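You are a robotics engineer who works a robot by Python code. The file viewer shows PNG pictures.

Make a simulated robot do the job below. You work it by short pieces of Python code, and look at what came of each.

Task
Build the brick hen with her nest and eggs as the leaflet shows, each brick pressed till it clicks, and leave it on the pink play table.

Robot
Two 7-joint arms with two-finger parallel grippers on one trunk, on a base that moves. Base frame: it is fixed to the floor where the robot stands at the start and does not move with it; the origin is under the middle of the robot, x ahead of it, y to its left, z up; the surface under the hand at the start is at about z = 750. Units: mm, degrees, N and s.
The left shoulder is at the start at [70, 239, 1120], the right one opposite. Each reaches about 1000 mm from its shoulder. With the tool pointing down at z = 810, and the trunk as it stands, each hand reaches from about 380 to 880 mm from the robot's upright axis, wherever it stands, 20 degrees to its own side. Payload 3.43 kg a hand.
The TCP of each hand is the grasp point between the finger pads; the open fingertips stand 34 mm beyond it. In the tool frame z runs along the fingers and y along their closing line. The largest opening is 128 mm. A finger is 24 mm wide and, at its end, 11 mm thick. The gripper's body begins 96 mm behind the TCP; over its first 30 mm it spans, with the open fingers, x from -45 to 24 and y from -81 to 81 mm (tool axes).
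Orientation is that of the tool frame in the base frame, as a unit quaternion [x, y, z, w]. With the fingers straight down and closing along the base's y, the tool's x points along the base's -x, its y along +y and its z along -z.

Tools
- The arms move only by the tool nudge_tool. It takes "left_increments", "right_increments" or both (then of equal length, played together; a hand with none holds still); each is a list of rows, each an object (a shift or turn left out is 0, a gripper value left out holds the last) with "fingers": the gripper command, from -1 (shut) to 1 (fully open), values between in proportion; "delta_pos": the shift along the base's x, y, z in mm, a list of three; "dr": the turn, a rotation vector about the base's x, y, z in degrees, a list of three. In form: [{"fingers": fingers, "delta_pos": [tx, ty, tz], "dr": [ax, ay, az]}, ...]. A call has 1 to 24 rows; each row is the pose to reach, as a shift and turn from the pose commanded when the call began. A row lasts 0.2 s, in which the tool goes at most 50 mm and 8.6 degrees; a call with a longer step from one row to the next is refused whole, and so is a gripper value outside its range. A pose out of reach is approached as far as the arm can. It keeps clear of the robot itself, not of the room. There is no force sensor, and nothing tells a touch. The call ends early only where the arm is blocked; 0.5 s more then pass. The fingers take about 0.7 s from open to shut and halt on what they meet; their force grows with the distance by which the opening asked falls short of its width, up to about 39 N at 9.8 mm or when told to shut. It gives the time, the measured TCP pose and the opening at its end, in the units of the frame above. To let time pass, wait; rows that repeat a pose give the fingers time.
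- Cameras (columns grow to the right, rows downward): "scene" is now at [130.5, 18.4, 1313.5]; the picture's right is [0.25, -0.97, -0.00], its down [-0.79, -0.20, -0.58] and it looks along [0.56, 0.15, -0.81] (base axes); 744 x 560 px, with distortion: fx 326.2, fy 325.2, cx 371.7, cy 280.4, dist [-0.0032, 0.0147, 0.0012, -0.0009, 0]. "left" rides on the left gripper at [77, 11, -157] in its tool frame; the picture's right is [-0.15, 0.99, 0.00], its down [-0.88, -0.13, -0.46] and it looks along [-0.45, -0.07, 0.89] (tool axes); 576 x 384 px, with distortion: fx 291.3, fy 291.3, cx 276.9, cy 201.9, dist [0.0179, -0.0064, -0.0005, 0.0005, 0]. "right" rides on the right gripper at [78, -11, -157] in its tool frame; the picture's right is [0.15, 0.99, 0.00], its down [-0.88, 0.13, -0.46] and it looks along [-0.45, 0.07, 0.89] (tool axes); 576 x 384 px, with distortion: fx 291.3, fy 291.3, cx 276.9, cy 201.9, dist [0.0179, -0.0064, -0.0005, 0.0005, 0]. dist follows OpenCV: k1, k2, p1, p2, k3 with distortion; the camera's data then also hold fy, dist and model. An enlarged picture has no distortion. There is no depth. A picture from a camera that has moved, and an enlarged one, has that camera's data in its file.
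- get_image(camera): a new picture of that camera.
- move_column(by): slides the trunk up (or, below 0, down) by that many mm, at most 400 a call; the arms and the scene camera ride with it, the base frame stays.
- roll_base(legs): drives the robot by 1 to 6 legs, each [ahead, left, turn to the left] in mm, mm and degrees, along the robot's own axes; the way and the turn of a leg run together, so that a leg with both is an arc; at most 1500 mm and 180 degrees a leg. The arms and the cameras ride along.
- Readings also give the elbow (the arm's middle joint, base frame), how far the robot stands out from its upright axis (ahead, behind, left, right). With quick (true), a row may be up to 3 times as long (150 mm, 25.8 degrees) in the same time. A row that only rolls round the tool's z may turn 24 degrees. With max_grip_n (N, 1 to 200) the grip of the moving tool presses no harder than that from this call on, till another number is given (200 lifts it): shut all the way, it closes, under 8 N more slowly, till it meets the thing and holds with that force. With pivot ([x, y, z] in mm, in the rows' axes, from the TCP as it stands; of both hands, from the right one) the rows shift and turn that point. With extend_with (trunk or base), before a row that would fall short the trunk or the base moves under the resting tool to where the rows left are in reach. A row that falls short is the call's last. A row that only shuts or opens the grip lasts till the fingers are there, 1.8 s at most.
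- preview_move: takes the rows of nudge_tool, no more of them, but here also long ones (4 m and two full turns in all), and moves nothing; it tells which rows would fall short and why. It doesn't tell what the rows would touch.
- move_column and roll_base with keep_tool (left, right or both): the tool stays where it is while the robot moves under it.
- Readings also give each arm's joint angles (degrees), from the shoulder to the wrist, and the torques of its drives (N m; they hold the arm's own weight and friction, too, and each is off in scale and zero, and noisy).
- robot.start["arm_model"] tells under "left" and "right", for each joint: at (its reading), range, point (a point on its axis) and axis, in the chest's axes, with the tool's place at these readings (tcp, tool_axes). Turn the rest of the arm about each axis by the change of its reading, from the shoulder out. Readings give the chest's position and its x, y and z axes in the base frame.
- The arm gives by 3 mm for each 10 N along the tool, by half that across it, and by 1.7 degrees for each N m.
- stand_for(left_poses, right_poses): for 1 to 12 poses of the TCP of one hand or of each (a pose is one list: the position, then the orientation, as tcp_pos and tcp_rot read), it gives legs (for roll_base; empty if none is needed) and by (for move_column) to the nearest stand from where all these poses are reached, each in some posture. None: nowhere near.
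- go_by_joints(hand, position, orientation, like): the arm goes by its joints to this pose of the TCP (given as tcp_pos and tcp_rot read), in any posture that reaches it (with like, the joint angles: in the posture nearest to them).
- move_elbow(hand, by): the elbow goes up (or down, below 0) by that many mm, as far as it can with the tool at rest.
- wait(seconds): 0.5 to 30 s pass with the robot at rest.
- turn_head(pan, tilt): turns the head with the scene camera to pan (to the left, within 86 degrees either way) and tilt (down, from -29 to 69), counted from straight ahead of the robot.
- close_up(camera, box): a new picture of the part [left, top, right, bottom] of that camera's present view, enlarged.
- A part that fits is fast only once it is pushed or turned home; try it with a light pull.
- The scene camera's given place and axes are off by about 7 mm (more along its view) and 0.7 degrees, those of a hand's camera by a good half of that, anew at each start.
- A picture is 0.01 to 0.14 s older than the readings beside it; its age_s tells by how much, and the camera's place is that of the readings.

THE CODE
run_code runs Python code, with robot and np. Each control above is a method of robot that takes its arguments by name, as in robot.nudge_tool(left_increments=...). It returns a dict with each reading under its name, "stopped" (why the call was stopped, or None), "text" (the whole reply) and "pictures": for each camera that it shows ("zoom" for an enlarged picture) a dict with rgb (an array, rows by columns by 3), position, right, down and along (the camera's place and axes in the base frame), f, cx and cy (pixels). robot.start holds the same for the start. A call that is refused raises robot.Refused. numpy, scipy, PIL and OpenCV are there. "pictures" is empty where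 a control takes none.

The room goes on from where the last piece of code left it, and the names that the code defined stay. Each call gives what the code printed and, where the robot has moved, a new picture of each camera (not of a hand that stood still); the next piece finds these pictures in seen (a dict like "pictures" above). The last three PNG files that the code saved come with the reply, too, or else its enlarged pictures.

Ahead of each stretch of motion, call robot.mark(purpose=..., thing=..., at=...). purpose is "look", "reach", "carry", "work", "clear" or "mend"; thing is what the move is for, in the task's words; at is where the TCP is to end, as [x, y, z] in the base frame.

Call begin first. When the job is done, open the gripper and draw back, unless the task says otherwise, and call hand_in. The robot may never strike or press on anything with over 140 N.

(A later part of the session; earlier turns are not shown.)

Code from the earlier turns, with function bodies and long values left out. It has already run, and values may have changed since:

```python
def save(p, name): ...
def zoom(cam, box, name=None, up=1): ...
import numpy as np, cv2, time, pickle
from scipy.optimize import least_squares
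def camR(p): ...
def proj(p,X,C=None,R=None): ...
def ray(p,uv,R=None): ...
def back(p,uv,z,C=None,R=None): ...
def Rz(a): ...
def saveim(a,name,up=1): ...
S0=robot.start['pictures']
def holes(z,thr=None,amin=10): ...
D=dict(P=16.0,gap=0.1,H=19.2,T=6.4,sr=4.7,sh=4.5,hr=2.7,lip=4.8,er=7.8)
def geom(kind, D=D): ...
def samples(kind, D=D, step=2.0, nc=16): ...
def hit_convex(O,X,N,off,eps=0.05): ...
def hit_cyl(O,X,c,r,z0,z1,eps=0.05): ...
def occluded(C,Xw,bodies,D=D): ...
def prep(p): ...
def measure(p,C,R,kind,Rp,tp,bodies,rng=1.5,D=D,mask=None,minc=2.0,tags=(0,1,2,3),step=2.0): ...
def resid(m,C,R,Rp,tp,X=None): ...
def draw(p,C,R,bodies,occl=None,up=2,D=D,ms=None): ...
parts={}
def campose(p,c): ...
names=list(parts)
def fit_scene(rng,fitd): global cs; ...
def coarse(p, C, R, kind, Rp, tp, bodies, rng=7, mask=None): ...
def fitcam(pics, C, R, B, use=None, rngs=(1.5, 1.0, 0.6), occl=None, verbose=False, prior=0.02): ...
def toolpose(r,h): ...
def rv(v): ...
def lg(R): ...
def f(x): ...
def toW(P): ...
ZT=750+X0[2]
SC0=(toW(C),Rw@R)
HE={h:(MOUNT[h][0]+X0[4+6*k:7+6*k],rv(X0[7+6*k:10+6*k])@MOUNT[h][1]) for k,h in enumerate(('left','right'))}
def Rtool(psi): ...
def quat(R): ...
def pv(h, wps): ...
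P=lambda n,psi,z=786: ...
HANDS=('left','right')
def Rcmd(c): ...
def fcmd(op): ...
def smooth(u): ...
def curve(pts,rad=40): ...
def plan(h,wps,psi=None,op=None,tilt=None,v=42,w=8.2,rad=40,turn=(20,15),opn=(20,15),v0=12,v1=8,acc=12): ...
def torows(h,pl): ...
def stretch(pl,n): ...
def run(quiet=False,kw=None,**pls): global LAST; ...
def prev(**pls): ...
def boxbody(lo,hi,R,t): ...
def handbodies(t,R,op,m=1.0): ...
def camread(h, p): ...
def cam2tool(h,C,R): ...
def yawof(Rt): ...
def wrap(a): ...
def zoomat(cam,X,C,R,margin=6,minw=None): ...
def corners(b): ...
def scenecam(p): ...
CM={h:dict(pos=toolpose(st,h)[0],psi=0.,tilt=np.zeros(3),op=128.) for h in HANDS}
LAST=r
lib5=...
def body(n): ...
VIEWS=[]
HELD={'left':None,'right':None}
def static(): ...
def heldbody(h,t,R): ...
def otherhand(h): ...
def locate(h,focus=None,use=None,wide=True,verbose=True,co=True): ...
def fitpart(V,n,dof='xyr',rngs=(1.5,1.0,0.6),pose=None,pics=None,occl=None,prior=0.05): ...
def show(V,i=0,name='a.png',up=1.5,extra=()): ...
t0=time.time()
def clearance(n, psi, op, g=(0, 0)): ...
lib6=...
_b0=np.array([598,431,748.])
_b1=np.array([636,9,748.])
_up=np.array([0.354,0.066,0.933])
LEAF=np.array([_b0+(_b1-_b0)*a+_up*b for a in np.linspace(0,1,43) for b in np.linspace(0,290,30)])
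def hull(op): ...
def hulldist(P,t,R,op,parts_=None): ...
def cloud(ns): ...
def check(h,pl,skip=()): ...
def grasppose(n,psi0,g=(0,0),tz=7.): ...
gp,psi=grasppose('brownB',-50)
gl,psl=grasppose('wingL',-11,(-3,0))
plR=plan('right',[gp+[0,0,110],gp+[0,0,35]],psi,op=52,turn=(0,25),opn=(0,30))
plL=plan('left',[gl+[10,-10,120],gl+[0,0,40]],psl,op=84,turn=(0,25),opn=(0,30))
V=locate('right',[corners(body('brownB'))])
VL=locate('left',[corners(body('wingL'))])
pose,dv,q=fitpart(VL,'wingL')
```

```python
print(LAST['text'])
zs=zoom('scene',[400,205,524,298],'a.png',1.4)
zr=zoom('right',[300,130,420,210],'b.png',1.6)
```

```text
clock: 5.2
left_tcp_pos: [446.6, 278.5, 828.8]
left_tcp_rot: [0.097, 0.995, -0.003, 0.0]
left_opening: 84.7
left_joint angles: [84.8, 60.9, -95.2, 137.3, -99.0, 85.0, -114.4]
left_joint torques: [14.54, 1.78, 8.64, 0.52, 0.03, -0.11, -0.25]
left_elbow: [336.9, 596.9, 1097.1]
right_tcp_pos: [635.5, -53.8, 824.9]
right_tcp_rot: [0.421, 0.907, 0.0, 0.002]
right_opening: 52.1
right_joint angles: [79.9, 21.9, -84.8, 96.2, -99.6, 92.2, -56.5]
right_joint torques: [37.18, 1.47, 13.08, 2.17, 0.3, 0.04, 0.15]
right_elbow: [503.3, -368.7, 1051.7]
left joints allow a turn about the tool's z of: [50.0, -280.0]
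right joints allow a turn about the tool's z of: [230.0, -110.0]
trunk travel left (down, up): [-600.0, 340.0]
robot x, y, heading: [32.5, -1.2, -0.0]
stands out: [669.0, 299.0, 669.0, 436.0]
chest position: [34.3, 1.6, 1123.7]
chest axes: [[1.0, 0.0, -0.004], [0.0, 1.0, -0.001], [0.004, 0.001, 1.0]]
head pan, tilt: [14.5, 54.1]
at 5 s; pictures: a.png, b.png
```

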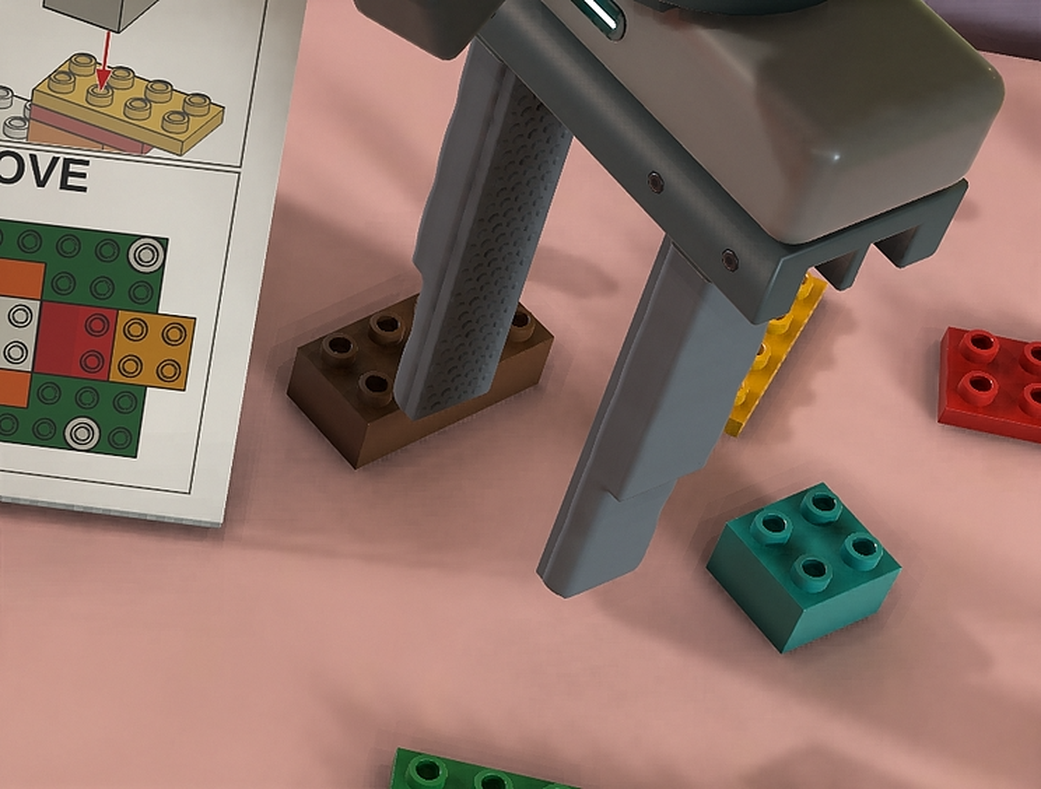

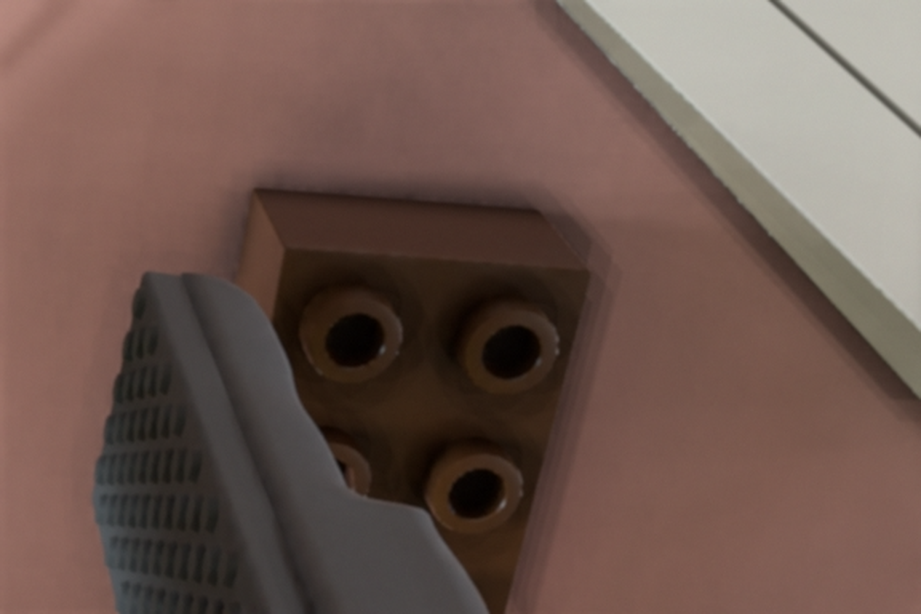

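```python
V=VIEWS[-2]
uv=(np.array([(355,340),(511,352),(475,492)])+.5)/1.6-.5
W=back(zr,uv,ZT+23.2,V['C'],V['R'])[:,:2]; L=np.array([(-24,-8),(-24,8),(-8,8)],float)
l=(L-L.mean(0))@[1,1j]; w=(W-W.mean(0))@[1,1j]; q=(w*l.conj()).sum()/(abs(l)**2).sum(); yaw=np.degrees(np.angle(q))
parts['brownB']['x']=np.r_[W.mean(0)-Rz(yaw)[:2,:2]@L.mean(0),yaw]; print(parts['brownB']['x'],abs(q))
def setpart(n,pose):
    R,t=pose; parts[n]['x']=np.array([t[0],t[1],np.degrees(np.arctan2(R[1,0],R[0,0]))])
pose,dv,q=fitpart(V,'brownB',pics=[zr]); setpart('brownB',pose); print(dv,q,parts['brownB']['x'])
def sceneview(boxes,use=None):
    pics=[zoom('scene',b) for b in boxes]; C,R=scenecam(pics[0]); ns=static(); B=[body(n) for n in ns]
    O=list(B)
    for h in HANDS: O+=handbodies(*toolpose(LAST,h),LAST[h+'_opening'],3)
    C1,R1,M=fitcam(pics,C,R,B,use=None if use is None else [ns.index(n) for n in use],rngs=(3,2,1.2,0.7),occl=O,prior=0.05)
    print('scene',(C1-C).round(1),lg(R1@R.T).round(2))
    return dict(pics=pics,C=C1,R=R1,ns=ns,B=B,O=O)
VS=sceneview([[420,200,640,365],[440,290,650,440],[250,240,410,360]])
for n in names:
    pose,dv,q=fitpart(VS,n); print(n,dv[[0,1,5]].round(2),q,end='; ')
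pr=seen['right']
print('\nleaflet',back(pr,[(345,99),(476,241),(484,236)],ZT+2,V['C'],V['R']).round())
n1=np.cross(ray(S0['scene'],(430,255),SC0[1])[0],ray(S0['scene'],(451,103),SC0[1])[0]); n2=np.cross(ray(pr,(353,95),V['R'])[0],ray(pr,(575,311),V['R'])[0])
d=np.cross(n1,n2); d/=np.linalg.norm(d); print('edge dir',d)
```

```text
[698.91574262 -30.5859803  -46.39246034] 0.9958723663186281
[0.14463059 0.09343449 0.         0.         0.         0.46752188] (211, 0.055) [699.06037322 -30.49254581 -45.92493845]
scene [-0.1 -0.3 -0. ] [ 0.02 -0.   -0.  ]
green [0.01 0.01 0.01] (5350, 0.115); brownA [-0.01  0.01 -0.02] (757, 0.08); brownB [-0.3  -0.25 -0.15] (304, 0.052); long [ 0.01 -0.02  0.06] (1353, 0.097); wingL [ 0.01 -0.04 -0.06] (417, 0.085); wingR [ 0.08  0.03 -0.03] (388, 0.11); whiteL [ 0.04 -0.02  0.02] (361, 0.087); whiteM [-0.04 -0.02  0.09] (700, 0.181); whiteR [ 0.01  0.   -0.18] (357, 0.093); wplate [ 0.02  0.04 -0.05] (527, 0.141); orange [ 0.04 -0.03 -0.1 ] (346, 0.103); blue [0. 0. 0.] (0, 9); red3 [ 0.09  0.06 -0.04] (404, 0.13); teal [-0.    0.04  0.05] (358, 0.085); yplate [0. 0. 0.] (0, 9); bslope [-0.08 -0.04  0.27] (113, 0.084); rslope [-0.03 -0.   -0.05] (305, 0.085); red2 [-0.01 -0.04  0.09] (323, 0.079); spare [ 0.05 -0.01  0.04] (362, 0.075); eggA [0. 0. 0.] (0, 9); eggB [ 0.04 -0.04  0.47] (173, 0.155); eggC [ -0.31   0.16 -15.17] (163, 0.176); 
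leaflet [[636.  14. 750.]
 [827.  33. 750.]
 [826.  41. 750.]]
edge dir [0.69162491 0.06693351 0.71914872]
at 5 s; pictures: 113_zoom.png, 114_zoom.png, 115_zoom.png
```

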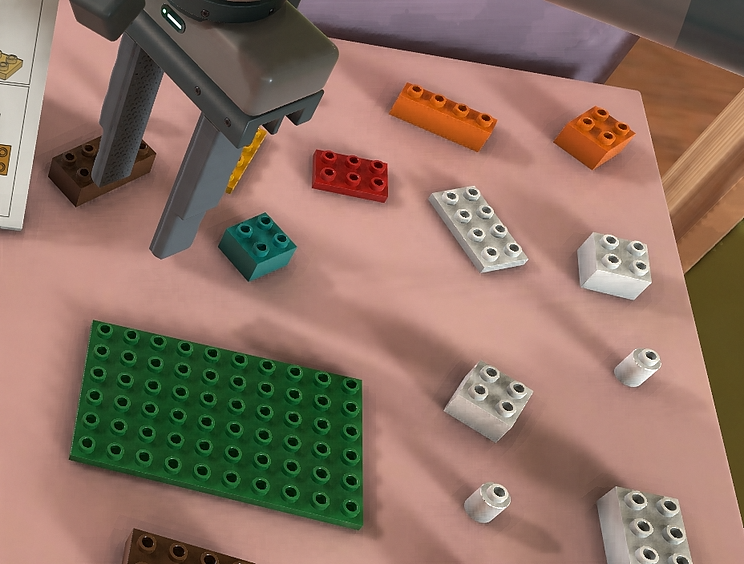

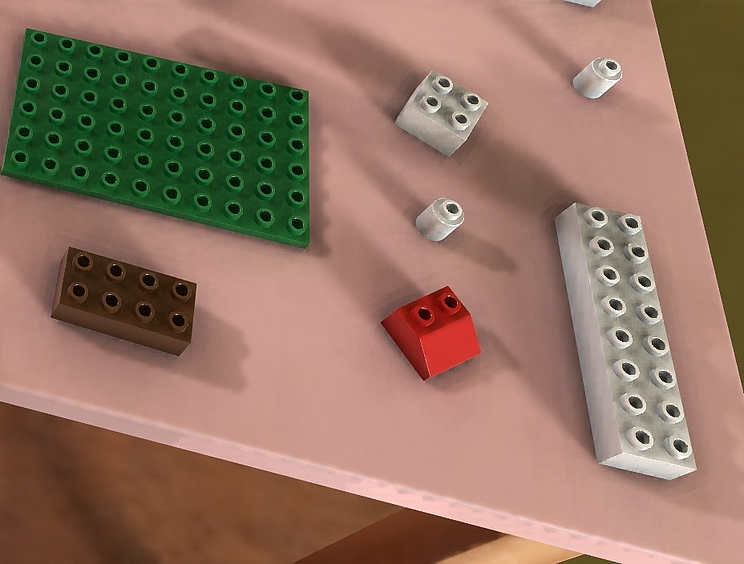

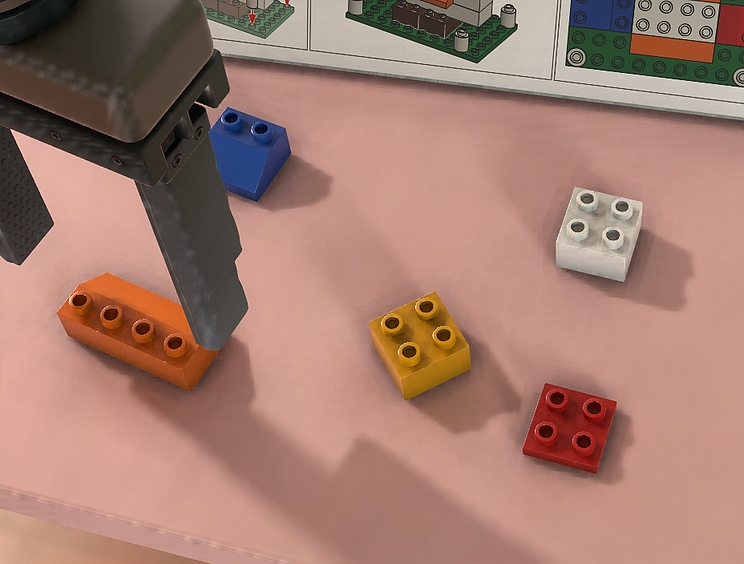

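```python
_b0=np.array([597,431,750.]);_b1=np.array([636,12,750.]);_up=np.array([0.705,0.066,0.706])
LEAF=np.array([_b0+(_b1-_b0)*a+_up*b for a in np.linspace(0,1,43) for b in np.linspace(0,335,68)]+[_b1+np.array([0.996,0.09,0])*b+[0,0,4] for b in np.linspace(0,200,41)])
def resync(V):
    # take the seen pose as the commanded one
    h=V['h']; c=CM[h]; c['pos']=V['t'].copy(); c['psi']+=wrap(yawof(V['Rt'])-c['psi']) if np.linalg.norm(c['tilt'])<1 else 0
gp,psi=grasppose('brownB',-50,(2,0))
print(gp,psi,hulldist(LEAF,gp,Rtool(psi),46),clearance('brownB',psi,46,(2,0)))
resync(V)
pl=plan('right',[gp+[0,0,26]],psi,op=46,v=25,turn=(0,0),opn=(0,0))
check('right',pl)
```

```text
[700.45157354 -31.92940407 788.57852099] -45.92493845441011 13.733930810950671 (np.float64(29.3), 'eggA')
right: rows 4 leaflet 14 parts 9.8 (row 4) | every row is in reach
at 5 s; pictures: scene
```

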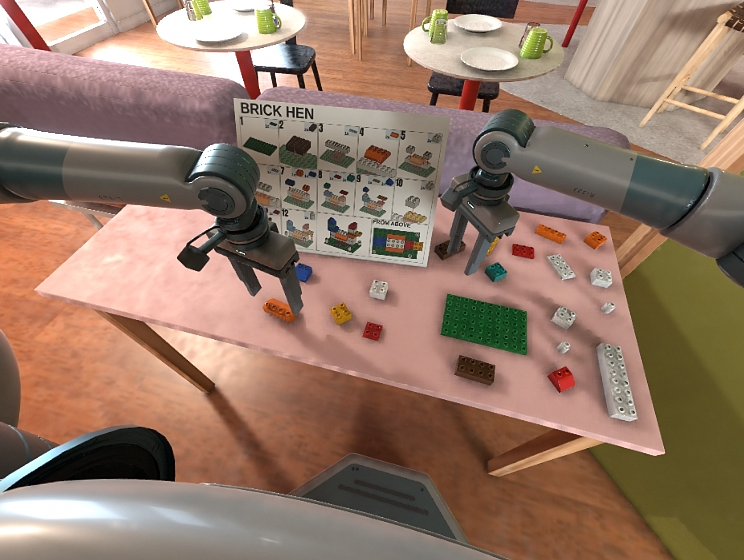

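```python
_plan0=plan
def plan(h,*a,**k):
    pl=_plan0(h,*a,**k); o=CM[h]['op']; end=pl[-1]['op']
    for q in pl:
        if abs(q['op']-end)<4 and abs(q['op']-o)>=2: o=end
        elif abs(q['op']-o)>=4: o=q['op']
        q['op']=o
    pl[-1]['op']=end
    return pl
pl=plan('right',[gp+[0,0,26]],psi,op=46,v=25,turn=(0,0),opn=(0,0))
robot.mark(purpose='reach',thing='brown brick of the nest',at=gp.tolist())
run(right=pl)
V=locate('right',[corners(body('brownB'))]); show(V,0,'a.png',1.2)
pose,dv,q=fitpart(V,'brownB'); print('brownB',dv.round(2),q)
```

```text
right rows 4 cmd [700.5 -31.9 814.6] -45.9 read-cmd [-2.6 -1.7  0.8] [ 0.    0.   -0.23] open 46.1 t 6.5
right true [700.05 -32.81 816.19] yaw -46.2 | true-read [ 2.35  0.45 -0.48] [ 0.01  0.33 -0.1 ] | true-cmd [-0.4  -0.88  1.61] [ 0.08  0.33 -0.28] n 1357 med 0.136
brownB [-0.04  0.01  0.    0.    0.   -0.19] (1008, 0.105)
at 6 s; pictures: scene, right, a.png
```

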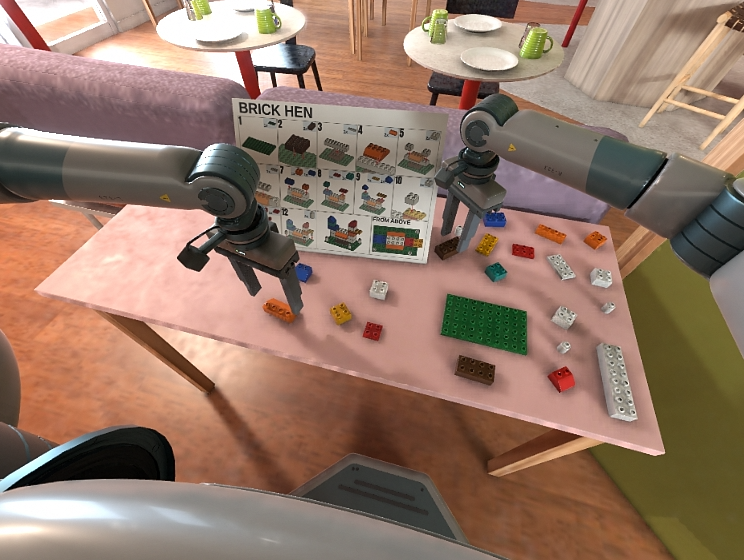

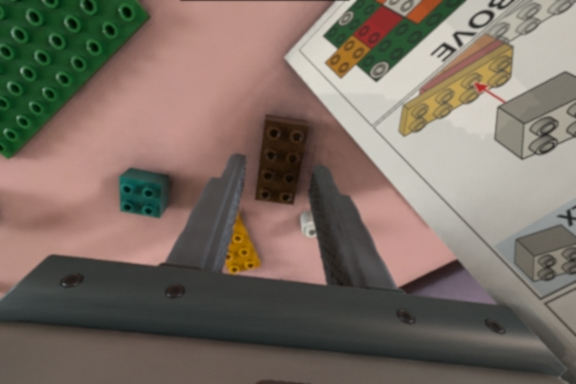

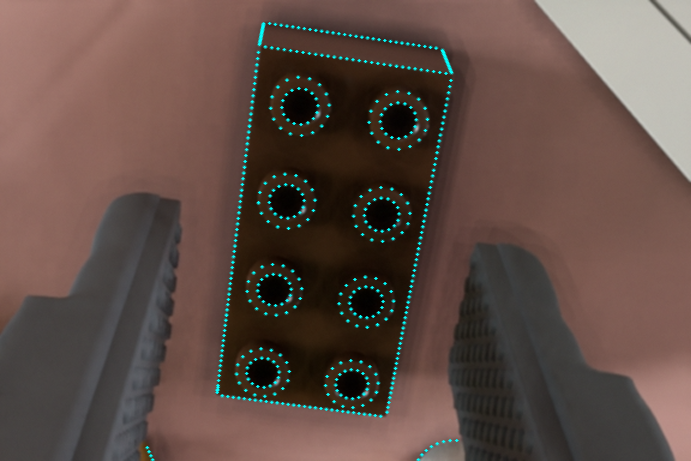

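```python
lib7=r'''
def hold(h,op,n=1):
    return [dict(CM[h],op=op) for _ in range(n)]
def grab(V,n,g=(0,0),tz=7.,psi0=None):
    h=V['h']; resync(V)
    gp,psi=grasppose(n,CM[h]['psi'] if psi0 is None else psi0,g,tz)
    pl=plan(h,[gp],psi,v=16,v0=10,v1=4,acc=5,turn=(0,8))
    pl+=[dict(pl[-1]),dict(pl[-1],op=0.)]
    run(**{h:pl})
    k,Rp,tp=body(n); Rt=Rcmd(CM[h])
    HELD[h]=dict(n=n,R=Rt.T@Rp,t=(tp-gp)@Rt)
def fitheld(V,rngs=(2.5,1.5,1.0,0.6),dof='all',tiltprior=0.5,verbose=True):
    h=V['h']; v=HELD[h]; k,R0,t0=heldbody(h,V['t'],V['Rt']); C,R=V['C'],V['R']
    O=V['B']+handbodies(V['t'],V['Rt'],V['op'],1.2)
    pw=np.array([.05,.05,.05,tiltprior,tiltprior,.05]); x=np.zeros(6); c0=np.array([0,0,geom(k)['h']/2])
    def un(x):
        Rp=rv(x[3:])@R0; return Rp,t0+R0@c0+x[:3]-Rp@c0
    for rng in rngs:
        Rp,tp=un(x)
        M=[measure(p,C,R,k,Rp,tp,O+[(k,Rp,tp)],rng=rng,step=1.0) for p in V['pics'][:V.get('nf',1)]]; M=[m for m in M if m and len(m['idx'])]
        s=least_squares(lambda x:np.concatenate([resid(m,C,R,*un(x)) for m in M]+[x*pw]),x,loss='cauchy',f_scale=max(.12,rng/5)); x=s.x
    Rp,tp=un(x); v['R']=V['Rt'].T@Rp; v['t']=(tp-V['t'])@V['Rt']
    if verbose: print('held',v['n'],'change',x.round(2),'n',len(s.fun),'med',np.median(abs(s.fun)).round(3),'| world',tp.round(2),'tilt',np.degrees(Rp[:2,2]).round(2),'yaw',round(np.degrees(np.arctan2(Rp[1,0],Rp[0,0])),2),'| in tool',v['t'].round(2))
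    return k,Rp,tp
def heldfocus(h,extra=None):
    X=corners(heldbody(h,*toolpose(LAST,h)))
    return X if extra is None else np.vstack([X,extra])
'''
open('lib7.py','w').write(lib7); exec(lib7)
setpart('brownB',pose)
grab(V,'brownB',(1,0),7.5)
V=locate('right',[heldfocus('right')]); hb=fitheld(V); show(V,0,'a.png',1.2,[hb])
```

```text
right rows 5 cmd [699.7 -31.2 789.1] -46.1 read-cmd [ 0.4 -0.9 -1. ] [0.   0.   0.22] open 31.1 t 8.2
right true [700.34 -30.12 786.92] yaw -45.78 | true-read [ 1.17  1.59 -0.22] [-0.85  0.1   0.29] | true-cmd [ 0.63  1.08 -2.16] [-0.66  0.05  0.34] n 313 med 0.145
held brownB change [-0.44  0.42  2.29  0.01  0.05 -0.11] n 431 med 0.076 | world [699.16 -29.46 747.71] tilt [0.1  0.65] yaw -45.88 | in tool [ 1.59 -0.05 39.2 ]
at 8 s; pictures: scene, right, a.png
```

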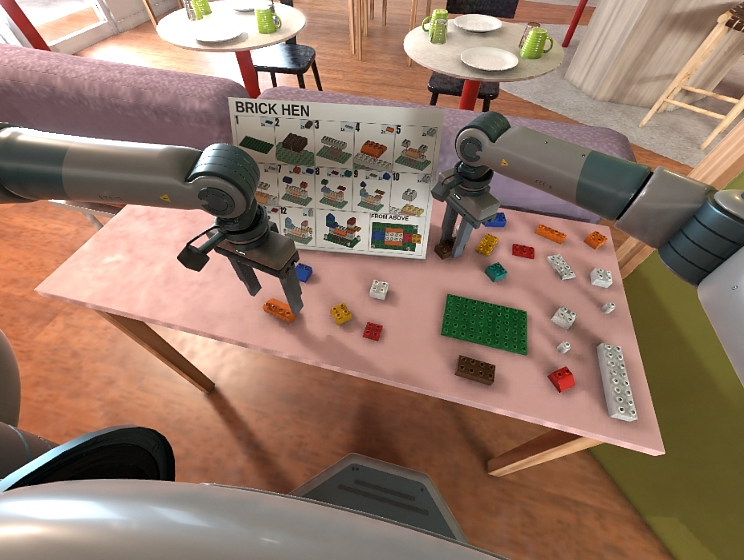

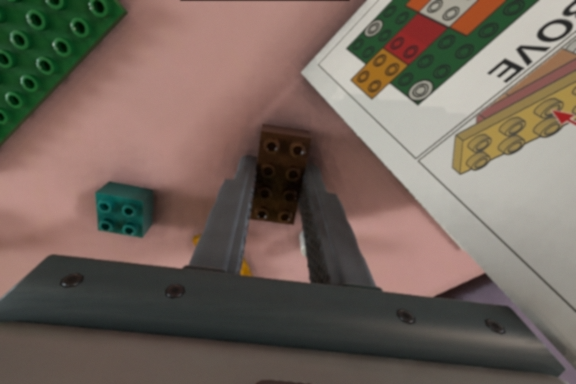

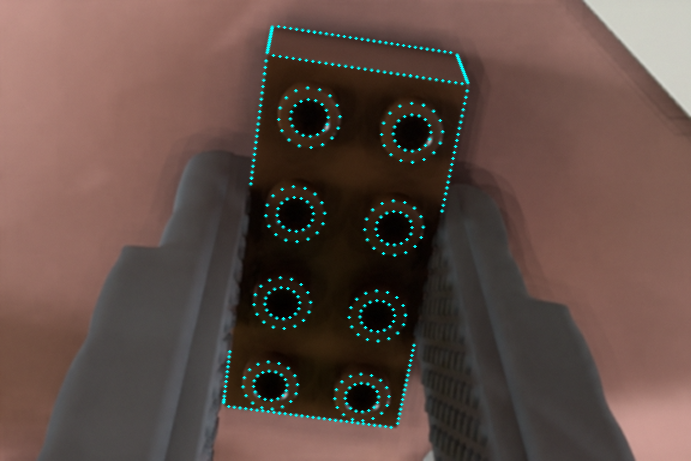

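```python
VS=sceneview([[420,200,640,365],[440,290,650,440],[250,240,410,360]])
za2=zoom('scene',[215,85,465,275],'a.png',1.6)
zb2=zoom('scene',[400,140,524,275],'b.png',1.4)
saveim(S0['scene']['rgb'][75:275,220:470],'c.png',4)
```

```text
scene [-0.1 -0.2  0. ] [ 0.01 -0.   -0.01]
at 8 s; pictures: a.png, b.png, c.png
```

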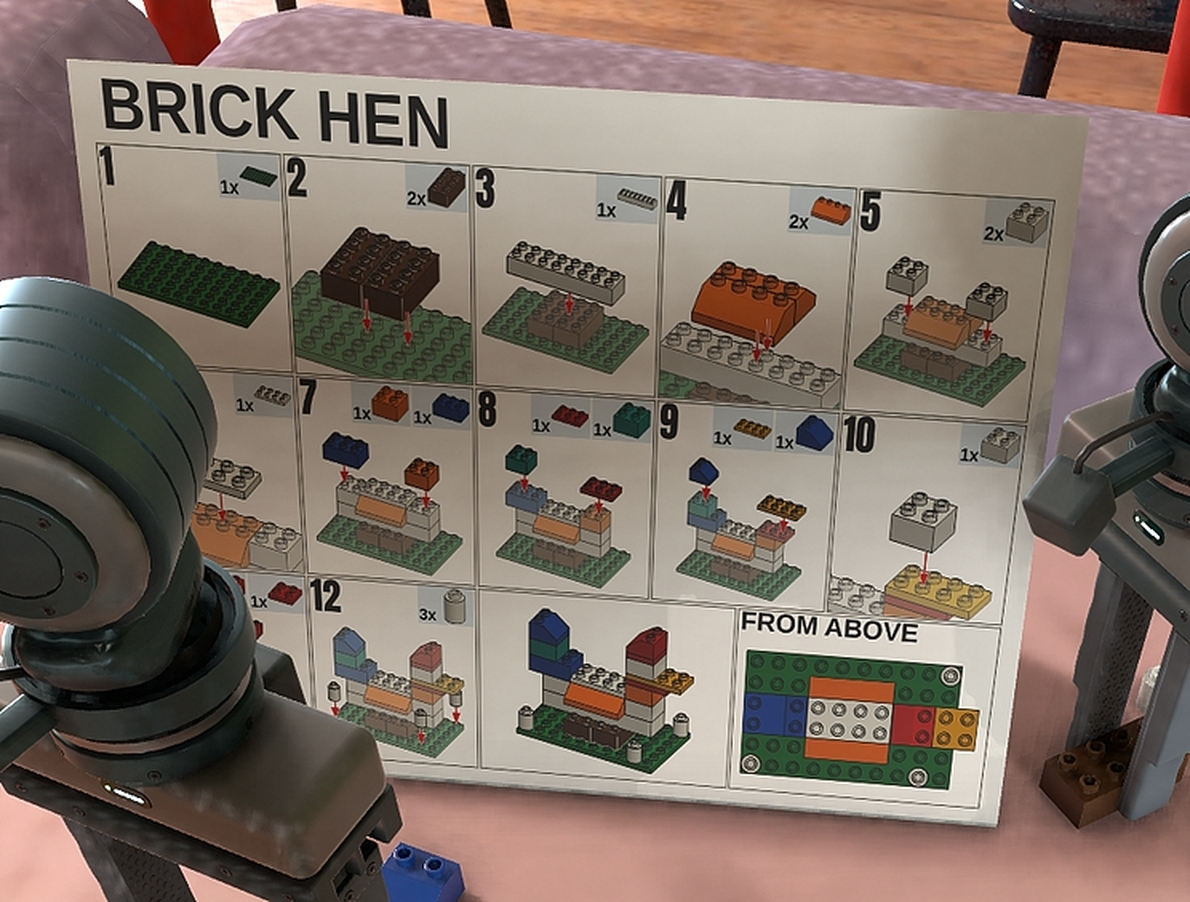

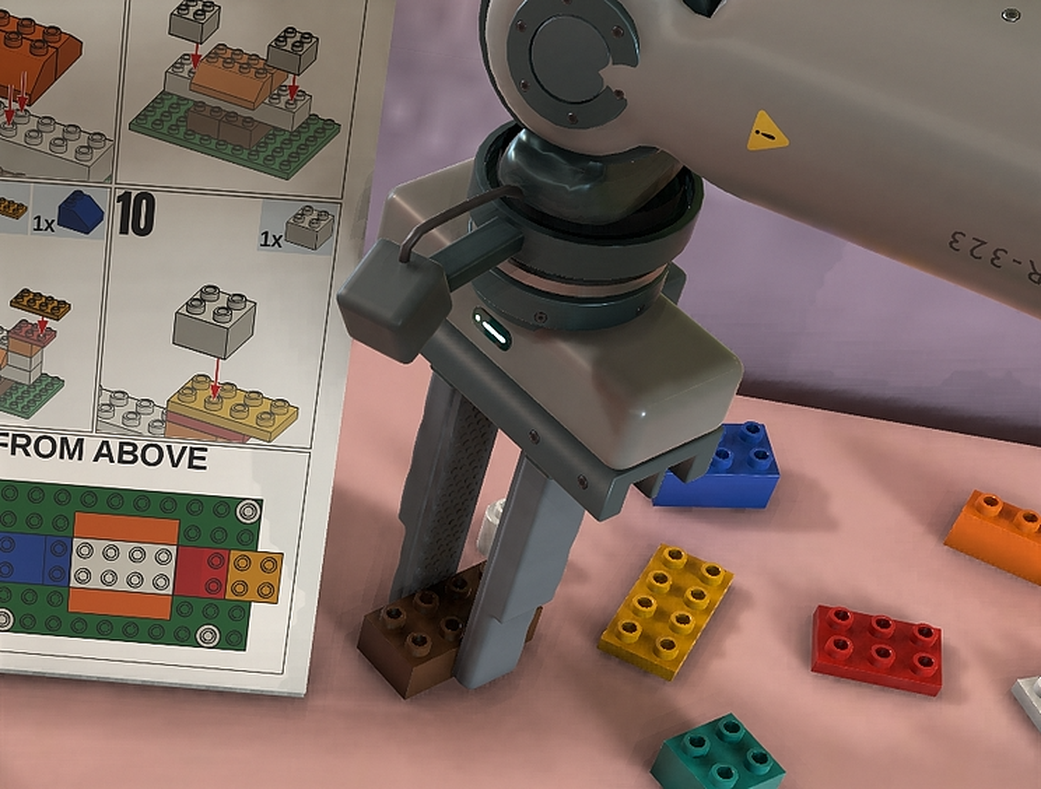

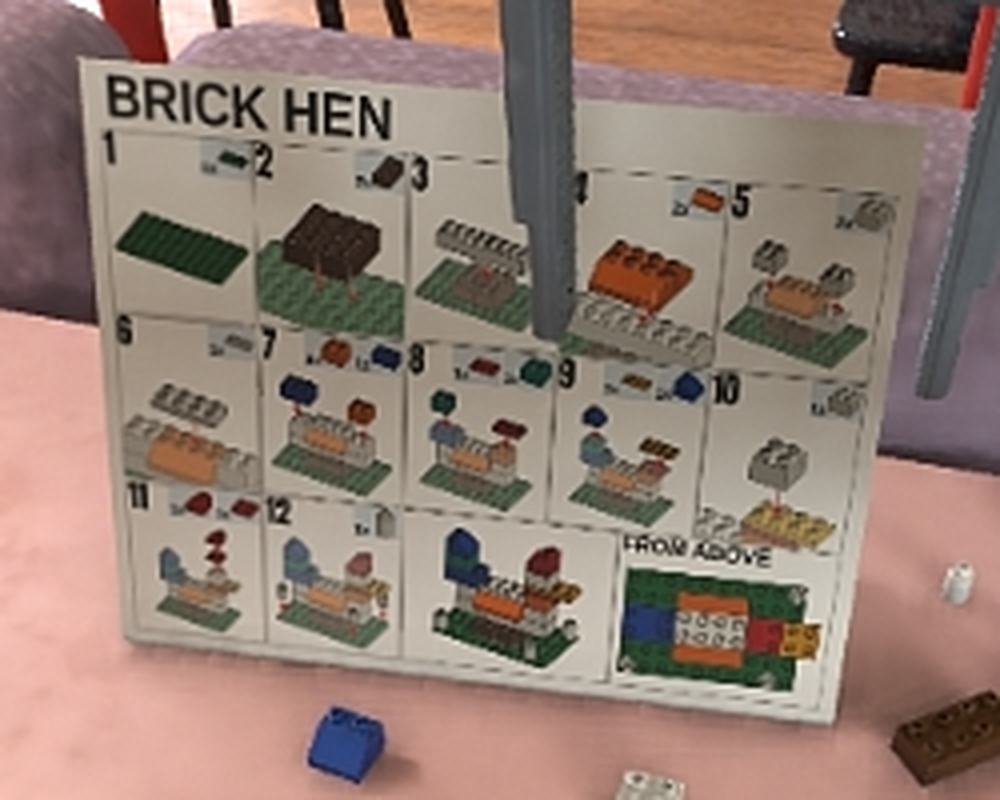

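```python
def leafpts(x,W=420,H=297):
    # x: bottom-right x,y, yaw, lean, zb
    e=Rz(x[2])@[0,1,0]; bk=Rz(x[2])@[1,0,0]; up=bk*np.sin(np.radians(x[3]))+np.array([0,0,np.cos(np.radians(x[3]))])
    b=np.array([x[0],x[1],ZT+4]); return np.array([b,b+e*W,b+up*H,b+e*W+up*H]),e,up,bk
u0=np.array([(838,720),(123,638),(927,127),(79,57)])/4+[220,75]-.375
s=least_squares(lambda x:(proj(S0['scene'],leafpts(x,x[4],x[5])[0],*SC0)-u0).ravel(),[636,12,5,30,420,297]); print(s.x.round(1),s.fun.round(2)); L0=s.x
u1=(np.array([(998,823),(1088,117),(66,59)])+.5)/1.6-.5
s=least_squares(lambda x:(proj(za2,leafpts(x,L0[4],L0[5])[0][[0,2,3]],VS['C'],VS['R'])-u1).ravel(),L0[:4]); print(s.x.round(1),s.fun.round(2)); L1=s.x
print(leafpts(L0,*L0[4:])[0].round(),leafpts(L1,*L0[4:])[0].round())
print(back(seen['right'],[(302,73)],ZT+3,V['C'],V['R']))
```

```text
[637.6  12.8   5.5  30.3 422.8 300.7] [-0.6  -0.05 -0.1  -0.04  0.54 -0.42  0.05  0.52]
[658.6  20.1   8.3  30.4] [-0.4  -0.01  0.29 -0.25  0.05  0.3 ]
[[ 638.   13.  752.]
 [ 597.  434.  752.]
 [ 788.   27. 1011.]
 [ 748.  448. 1011.]] [[ 659.   20.  752.]
 [ 598.  439.  752.]
 [ 809.   42. 1011.]
 [ 749.  460. 1011.]]
[[656.61074941  20.63699452 750.57852099]]
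at 8 s; pictures: none, as the robot has not moved
```

```python
Pl,e,up,bk=leafpts(L1,*L0[4:])
LEAF=np.array([Pl[0]+e*a+up*b for a in np.linspace(-1,423,43) for b in np.linspace(0,303,62)]+[Pl[0]+bk*b for b in np.linspace(0,200,41)])
lib8=r'''
TARGET=dict(brownB=(3.5,2.5,6.4,90,180),brownA=(5.5,2.5,6.4,90,180),long=(4.5,2.5,25.6,0,180),
 wingL=(4.5,3.5,44.8,90,360),wingR=(4.5,1.5,44.8,-90,360),whiteL=(1.5,2.5,44.8,0,90),whiteM=(7.5,2.5,44.8,0,90),
 wplate=(4.5,2.5,64.,0,180),orange=(7.5,2.5,64.,0,90),blue=(1,2.5,64.,0,180),red3=(8,2.5,83.2,0,180),teal=(.5,2.5,83.2,0,90),
 yplate=(8.5,2.5,89.6,0,180),bslope=(.5,2.5,102.4,0,360),whiteR=(7.5,2.5,96.,0,90),red2=(7.5,2.5,115.2,0,90),rslope=(7.5,2.5,121.6,180,360),
 eggA=(0,0,6.4,0,1),eggB=(8,0,6.4,0,1),eggC=(9,5,6.4,0,1))
BUILT={}   # name -> (R,t) in the plate's frame
def body(n):
    q=parts[n]
    if n in BUILT:
        k,Rg,tg=body('green'); return (q['kind'],Rg@BUILT[n][0],tg+Rg@BUILT[n][1])
    if 'pose' in q: return (q['kind'],)+q['pose']
    return (q['kind'],Rz(q['x'][2]),np.array([q['x'][0],q['x'][1],ZT]))
def pyaw(R): return np.degrees(np.arctan2(R[1,0],R[0,0]))
def seat(n):
    i,j,z,yaw,sym=TARGET[n]; k,Rg,tg=body('green')
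    return tg+Rg@[(i-4.5)*16,(j-2.5)*16,z],pyaw(Rg)+yaw,sym
def placepose(h,psi0,tilt=None):
    v=HELD[h]; pos,yaw,sym=seat(v['n']); T=rv(CM[h]['tilt'] if tilt is None else tilt)
    y0=pyaw(T@Rtool(psi0)@v['R']); d=(yaw-y0+sym/2)%sym-sym/2
    psi=psi0+(d if sym>1 else 0); R=T@Rtool(psi)
    return pos-R@v['t'],psi
def offs(V,hb=None):
    # held part against its seat: along i, along j, up, yaw, tilt
    h=V['h']; n=HELD[h]['n']; k,Rp,tp=hb or heldbody(h,V['t'],V['Rt']); pos,yaw,sym=seat(n); Rg=body('green')[1]
    d=(tp-pos)@Rg; dy=(pyaw(Rp)-yaw+sym/2)%sym-sym/2
    print('>> %s off seat: i %.2f j %.2f z %.2f yaw %.2f tilt(i,j) %s'%(n,*d,dy,np.degrees(Rp[:,2]@Rg)[:2].round(2)))
    return d,dy
def model(): return ['green']+list(BUILT)
def seatfocus(n,m=16):
    pos,yaw,sym=seat(n); k=parts[n]['kind']
    return np.array([[sx*(k[1]*8+m),sy*(k[2]*8+m),0] for sx in (1,-1) for sy in (1,-1)])@Rz(yaw).T+pos
def lookheld(h,img=True,dof='all',tiltprior=0.3):
    n=HELD[h]['n']
    V=locate(h,[heldfocus(h),heldfocus(h,seatfocus(n))],use=model())
    V['nf']=2
    hb=fitheld(V,tiltprior=tiltprior); V['off']=offs(V,hb)
    if img: show(V,1,'a.png',1.3,[hb])
    return V
'''
open('lib8.py','w').write(lib8); exec(lib8)
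resync(V); c=CM['right']['pos']
pp,psi=placepose('right',-1); print(pp,psi)
pl=plan('right',[c+[-8,-6,45],pp+[30,10,50],pp+[0,0,32],pp+[0,0,10]],psi,rad=25,turn=(50,25))
print([round(hulldist(LEAF,q['pos'],Rcmd(q),32)) for q in pl]); check('right',pl)
```

```text
[ 525.02713401 -101.92618956  793.18151112] -1.2015546193179034
[11, 30, 42, 63, 81, 99, 121, 143, 151, 149]
right: rows 10 leaflet 5 parts 11.2 (row 10) held [22, 39, 45, 39, 42, 43, 44, 35, 18, 6] | every row is in reach
at 8 s; pictures: scene
```

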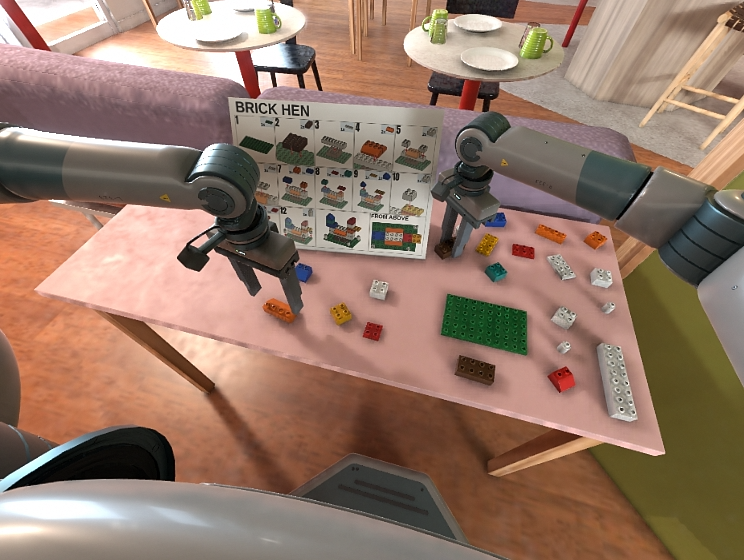

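```python
robot.mark(purpose='carry',thing='brown brick of the nest',at=pp.tolist())
run(right=pl)
V=lookheld('right')
```

```text
right rows 10 cmd [ 525.  -101.9  803.2] -1.2 read-cmd [-1.5 -0.6 -0.1] [ 0.23  0.11 -0.29] open 31.1 t 10.7
right true [ 523.47 -102.52  803.24] yaw -1.53 | true-read [ 0.67 -0.15  0.44] [-0.22 -0.12 -0.08] | true-cmd [-1.55 -0.59  0.06] [ 0.06  0.09 -0.33] n 2944 med 0.106
held brownB change [-0.08  0.02  0.28  0.08  0.27  0.33] n 870 med 0.087 | world [ 521.69 -102.45  764.32] tilt [ 0.41 -0.11] yaw -1.3 | in tool [ 1.720e+00 -2.000e-02  3.892e+01]
>> brownB off seat: i 0.55 j -1.73 z 10.34 yaw 0.00 tilt(i,j) [0.1  0.41]
at 11 s; pictures: scene, right, a.png
```

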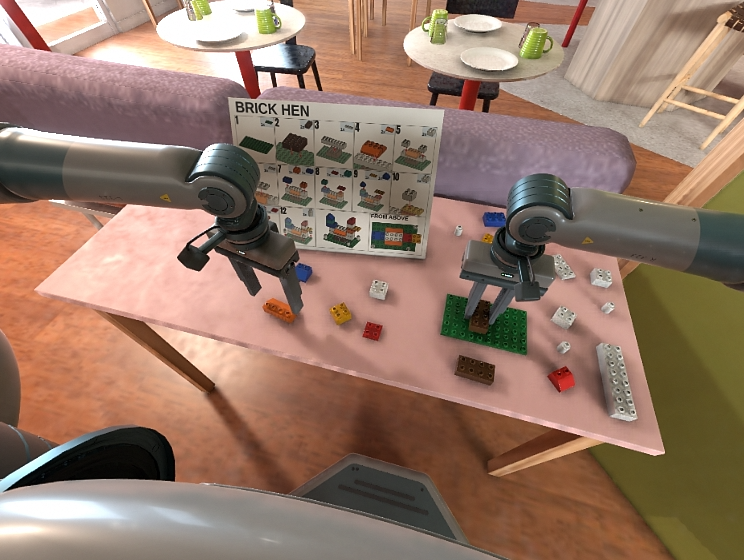

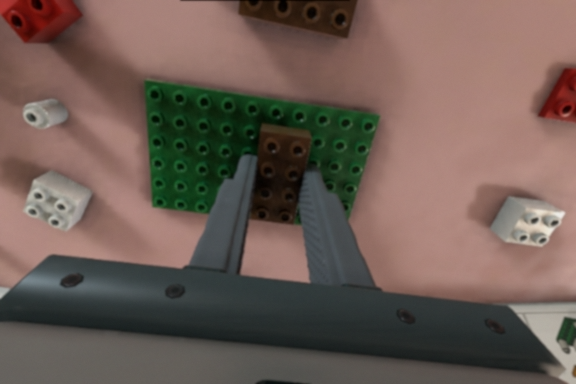

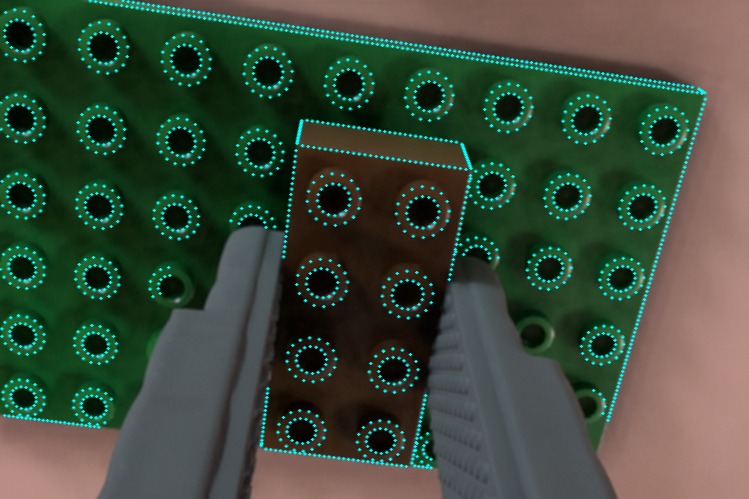

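```python
def approach(V,dz,nrows=2):
    h=V['h']; resync(V); pp,psi=placepose(h,CM[h]['psi']); c=CM[h]
    tgt=pp+[0,0,dz]; mid=np.r_[tgt[:2],(c['pos'][2]+tgt[2])/2]
    pl=[dict(c,pos=mid,psi=psi)]+[dict(c,pos=tgt,psi=psi)]*(nrows-1)
    return run(**{h:pl})
approach(V,4.8)
V=lookheld('right',img=False)
```

```text
right rows 2 cmd [ 525.2 -102.   797.7] -1.5 read-cmd [ 0.3 -1.6 -0.3] [0.35 0.11 0.04] open 31.1 t 11.5
right true [ 525.33 -102.27  797.33] yaw -1.53 | true-read [0.5  0.56 0.65] [-0.17 -0.13 -0.07] | true-cmd [ 0.17 -0.3  -0.38] [0.13 0.02 0.  ] n 2916 med 0.109
held brownB change [-0.07 -0.04  0.33  0.01 -0.43  0.01] n 867 med 0.093 | world [ 523.59 -102.19  758.74] tilt [-0.09 -0.19] yaw -1.29 | in tool [ 1.72 -0.06 38.59]
>> brownB off seat: i 0.25 j 0.16 z 4.76 yaw 0.02 tilt(i,j) [ 0.19 -0.09]
at 11 s; pictures: scene, right, 139_zoom.png, 140_zoom.png, 141_zoom.png
```

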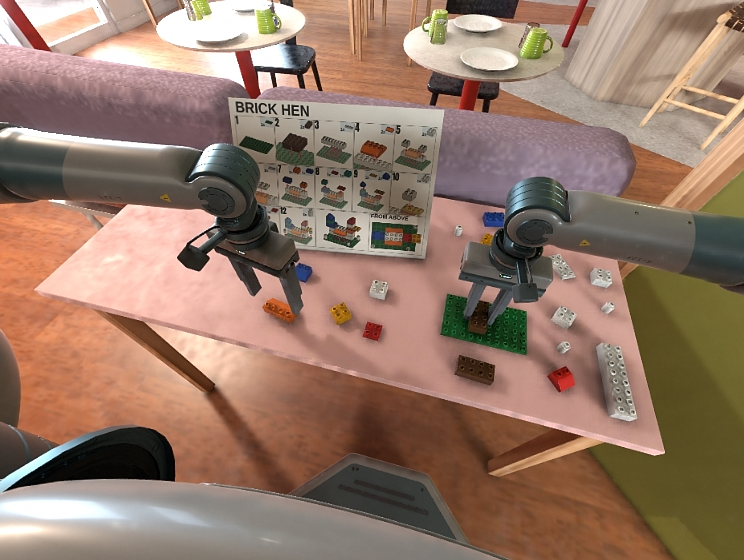

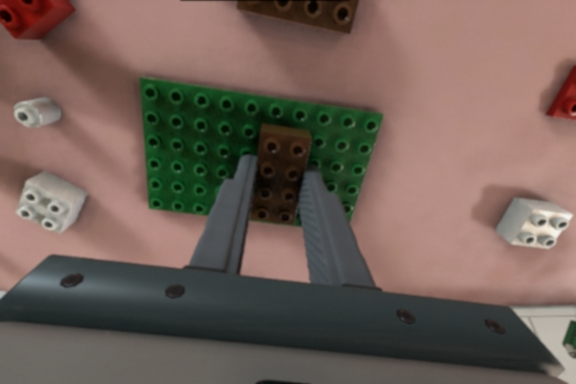

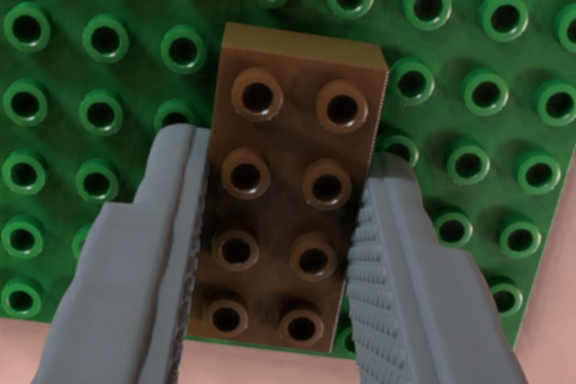

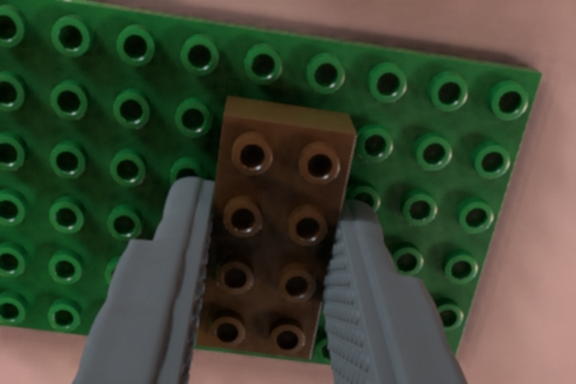

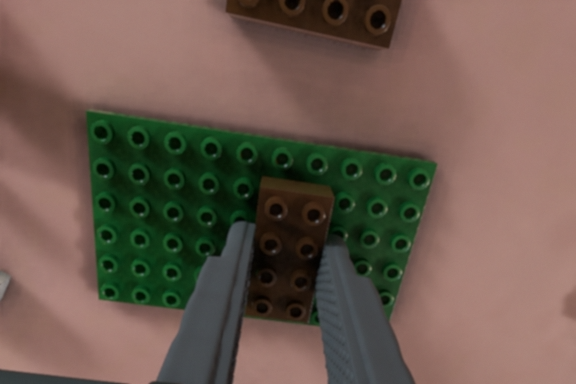

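```python
def press(h,pp,depth,psi=None,rate=3.0):
    c=CM[h]; tgt=pp-[0,0,depth]; n=max(1,int(np.ceil(abs(c['pos'][2]-tgt[2])/rate)))
    pl=[dict(c,pos=np.r_[tgt[:2],c['pos'][2]+(tgt[2]-c['pos'][2])*(k+1)/n],psi=c['psi'] if psi is None else psi) for k in range(n)]
    return run(**{h:pl})
def force(V): 
    f=(V['t'][2]-CM[V['h']]['pos'][2])/0.3; print('give %.2f mm ~ %.0f N'%(f*0.3,f)); return f
resync(V); pp,psi=placepose('right',CM['right']['psi'])
robot.mark(purpose='work',thing='brown brick of the nest',at=pp.tolist())
press('right',pp,2.0,psi)
V=lookheld('right'); force(V); print(LAST['right_joint torques'])
```

```text
right rows 3 cmd [ 525.2 -101.9  790.6] -1.5 read-cmd [0.4 0.3 5.3] [ 0.23 -0.    0.06] open 31.1 t 12.2
right true [ 524.93 -101.88  796.32] yaw -1.3 | true-read [-0.25 -0.49 -0.34] [-0.06 -0.18  0.29] | true-cmd [-0.23  0.04  5.75] [ 0.07 -0.03  0.24] n 2940 med 0.107
held brownB change [ 0.06  0.02 -0.25 -0.06  0.25 -0.04] n 865 med 0.088 | world [ 523.24 -101.85  757.47] tilt [ 0.11 -0.06] yaw -1.1 | in tool [ 1.71 -0.05 38.84]
>> brownB off seat: i -0.08 j -0.20 z 3.49 yaw 0.21 tilt(i,j) [0.06 0.11]
give 5.75 mm ~ 19 N
[25.42, 2.8, 8.34, 1.39, -0.23, -0.29, -0.03]
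at 12 s; pictures: scene, a.png
```

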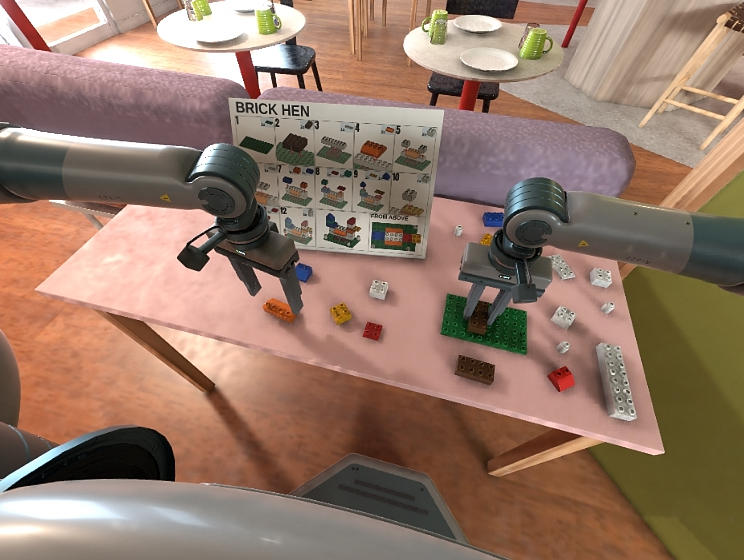

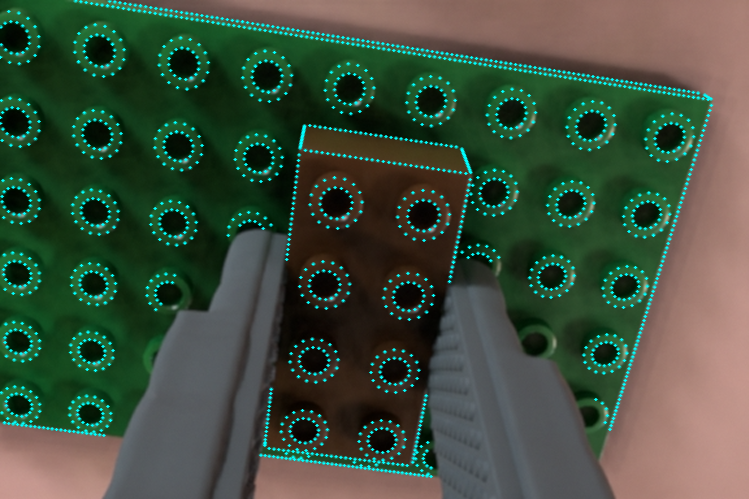

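```python
press('right',pp,6.5)
V=lookheld('right'); force(V); print(LAST['right_joint torques'])
```

```text
right rows 2 cmd [ 525.2 -101.9  786.1] -1.5 read-cmd [0.4 0.4 9.3] [ 0.23 -0.    0.06] open 31.1 t 12.8
right true [ 524.93 -101.85  795.86] yaw -1.3 | true-read [1.03 1.39 1.02] [-0.17 -0.13  0.23] | true-cmd [-0.23  0.08  9.79] [ 0.05 -0.03  0.24] n 2910 med 0.109
held brownB change [-0.   -0.01  0.04  0.07 -0.02  0.03] n 864 med 0.087 | world [ 523.24 -101.82  757.06] tilt [ 0.08 -0.12] yaw -1.07 | in tool [ 1.71 -0.04 38.8 ]
>> brownB off seat: i -0.11 j -0.19 z 3.08 yaw 0.24 tilt(i,j) [0.12 0.09]
give 9.79 mm ~ 33 N
[21.03, 0.79, 4.22, 0.6, -0.63, -0.64, 0.07]
at 13 s; pictures: scene, a.png
```

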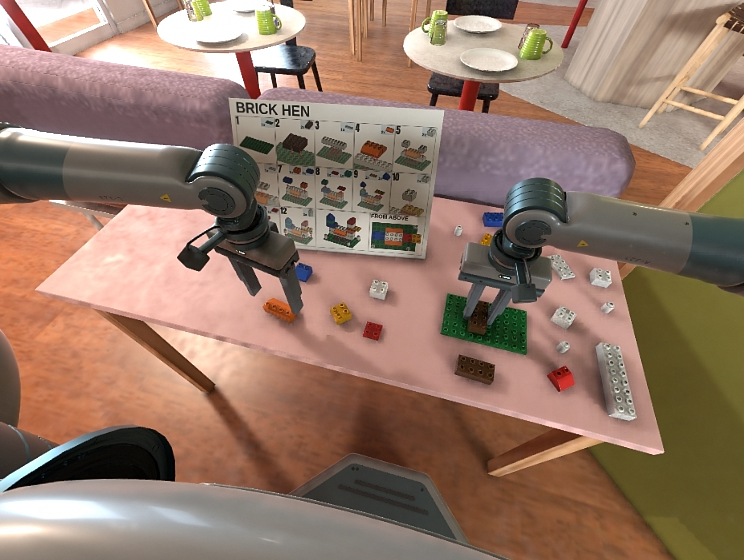

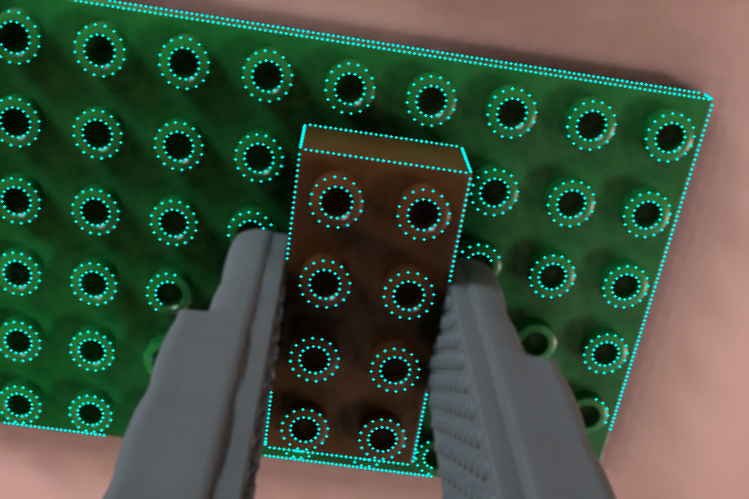

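```python
press('right',pp,11.5)
V=lookheld('right'); force(V); print(LAST['right_joint torques'])
```

```text
right rows 2 cmd [ 525.2 -101.9  781.1] -1.5 read-cmd [-0.4  0.6 14.3] [-0.   -0.11  0.06] open 31.0 t 13.5
right true [ 524.96 -101.74  794.43] yaw -1.31 | true-read [ 0.86  1.75 -0.  ] [-0.04 -0.08  0.19] | true-cmd [-0.2   0.19 13.36] [-0.14 -0.02  0.24] n 2876 med 0.108
held brownB change [ 0.01  0.01 -0.02 -0.02 -0.07 -0.01] n 862 med 0.084 | world [ 523.29 -101.83  755.61] tilt [0.02 0.09] yaw -1.09 | in tool [ 1.69 -0.04 38.83]
>> brownB off seat: i -0.10 j -0.15 z 1.63 yaw 0.22 tilt(i,j) [-0.09  0.02]
give 13.36 mm ~ 45 N
[16.41, 1.42, 0.65, -1.25, -1.85, -0.86, -0.03]
at 14 s; pictures: scene, a.png
```

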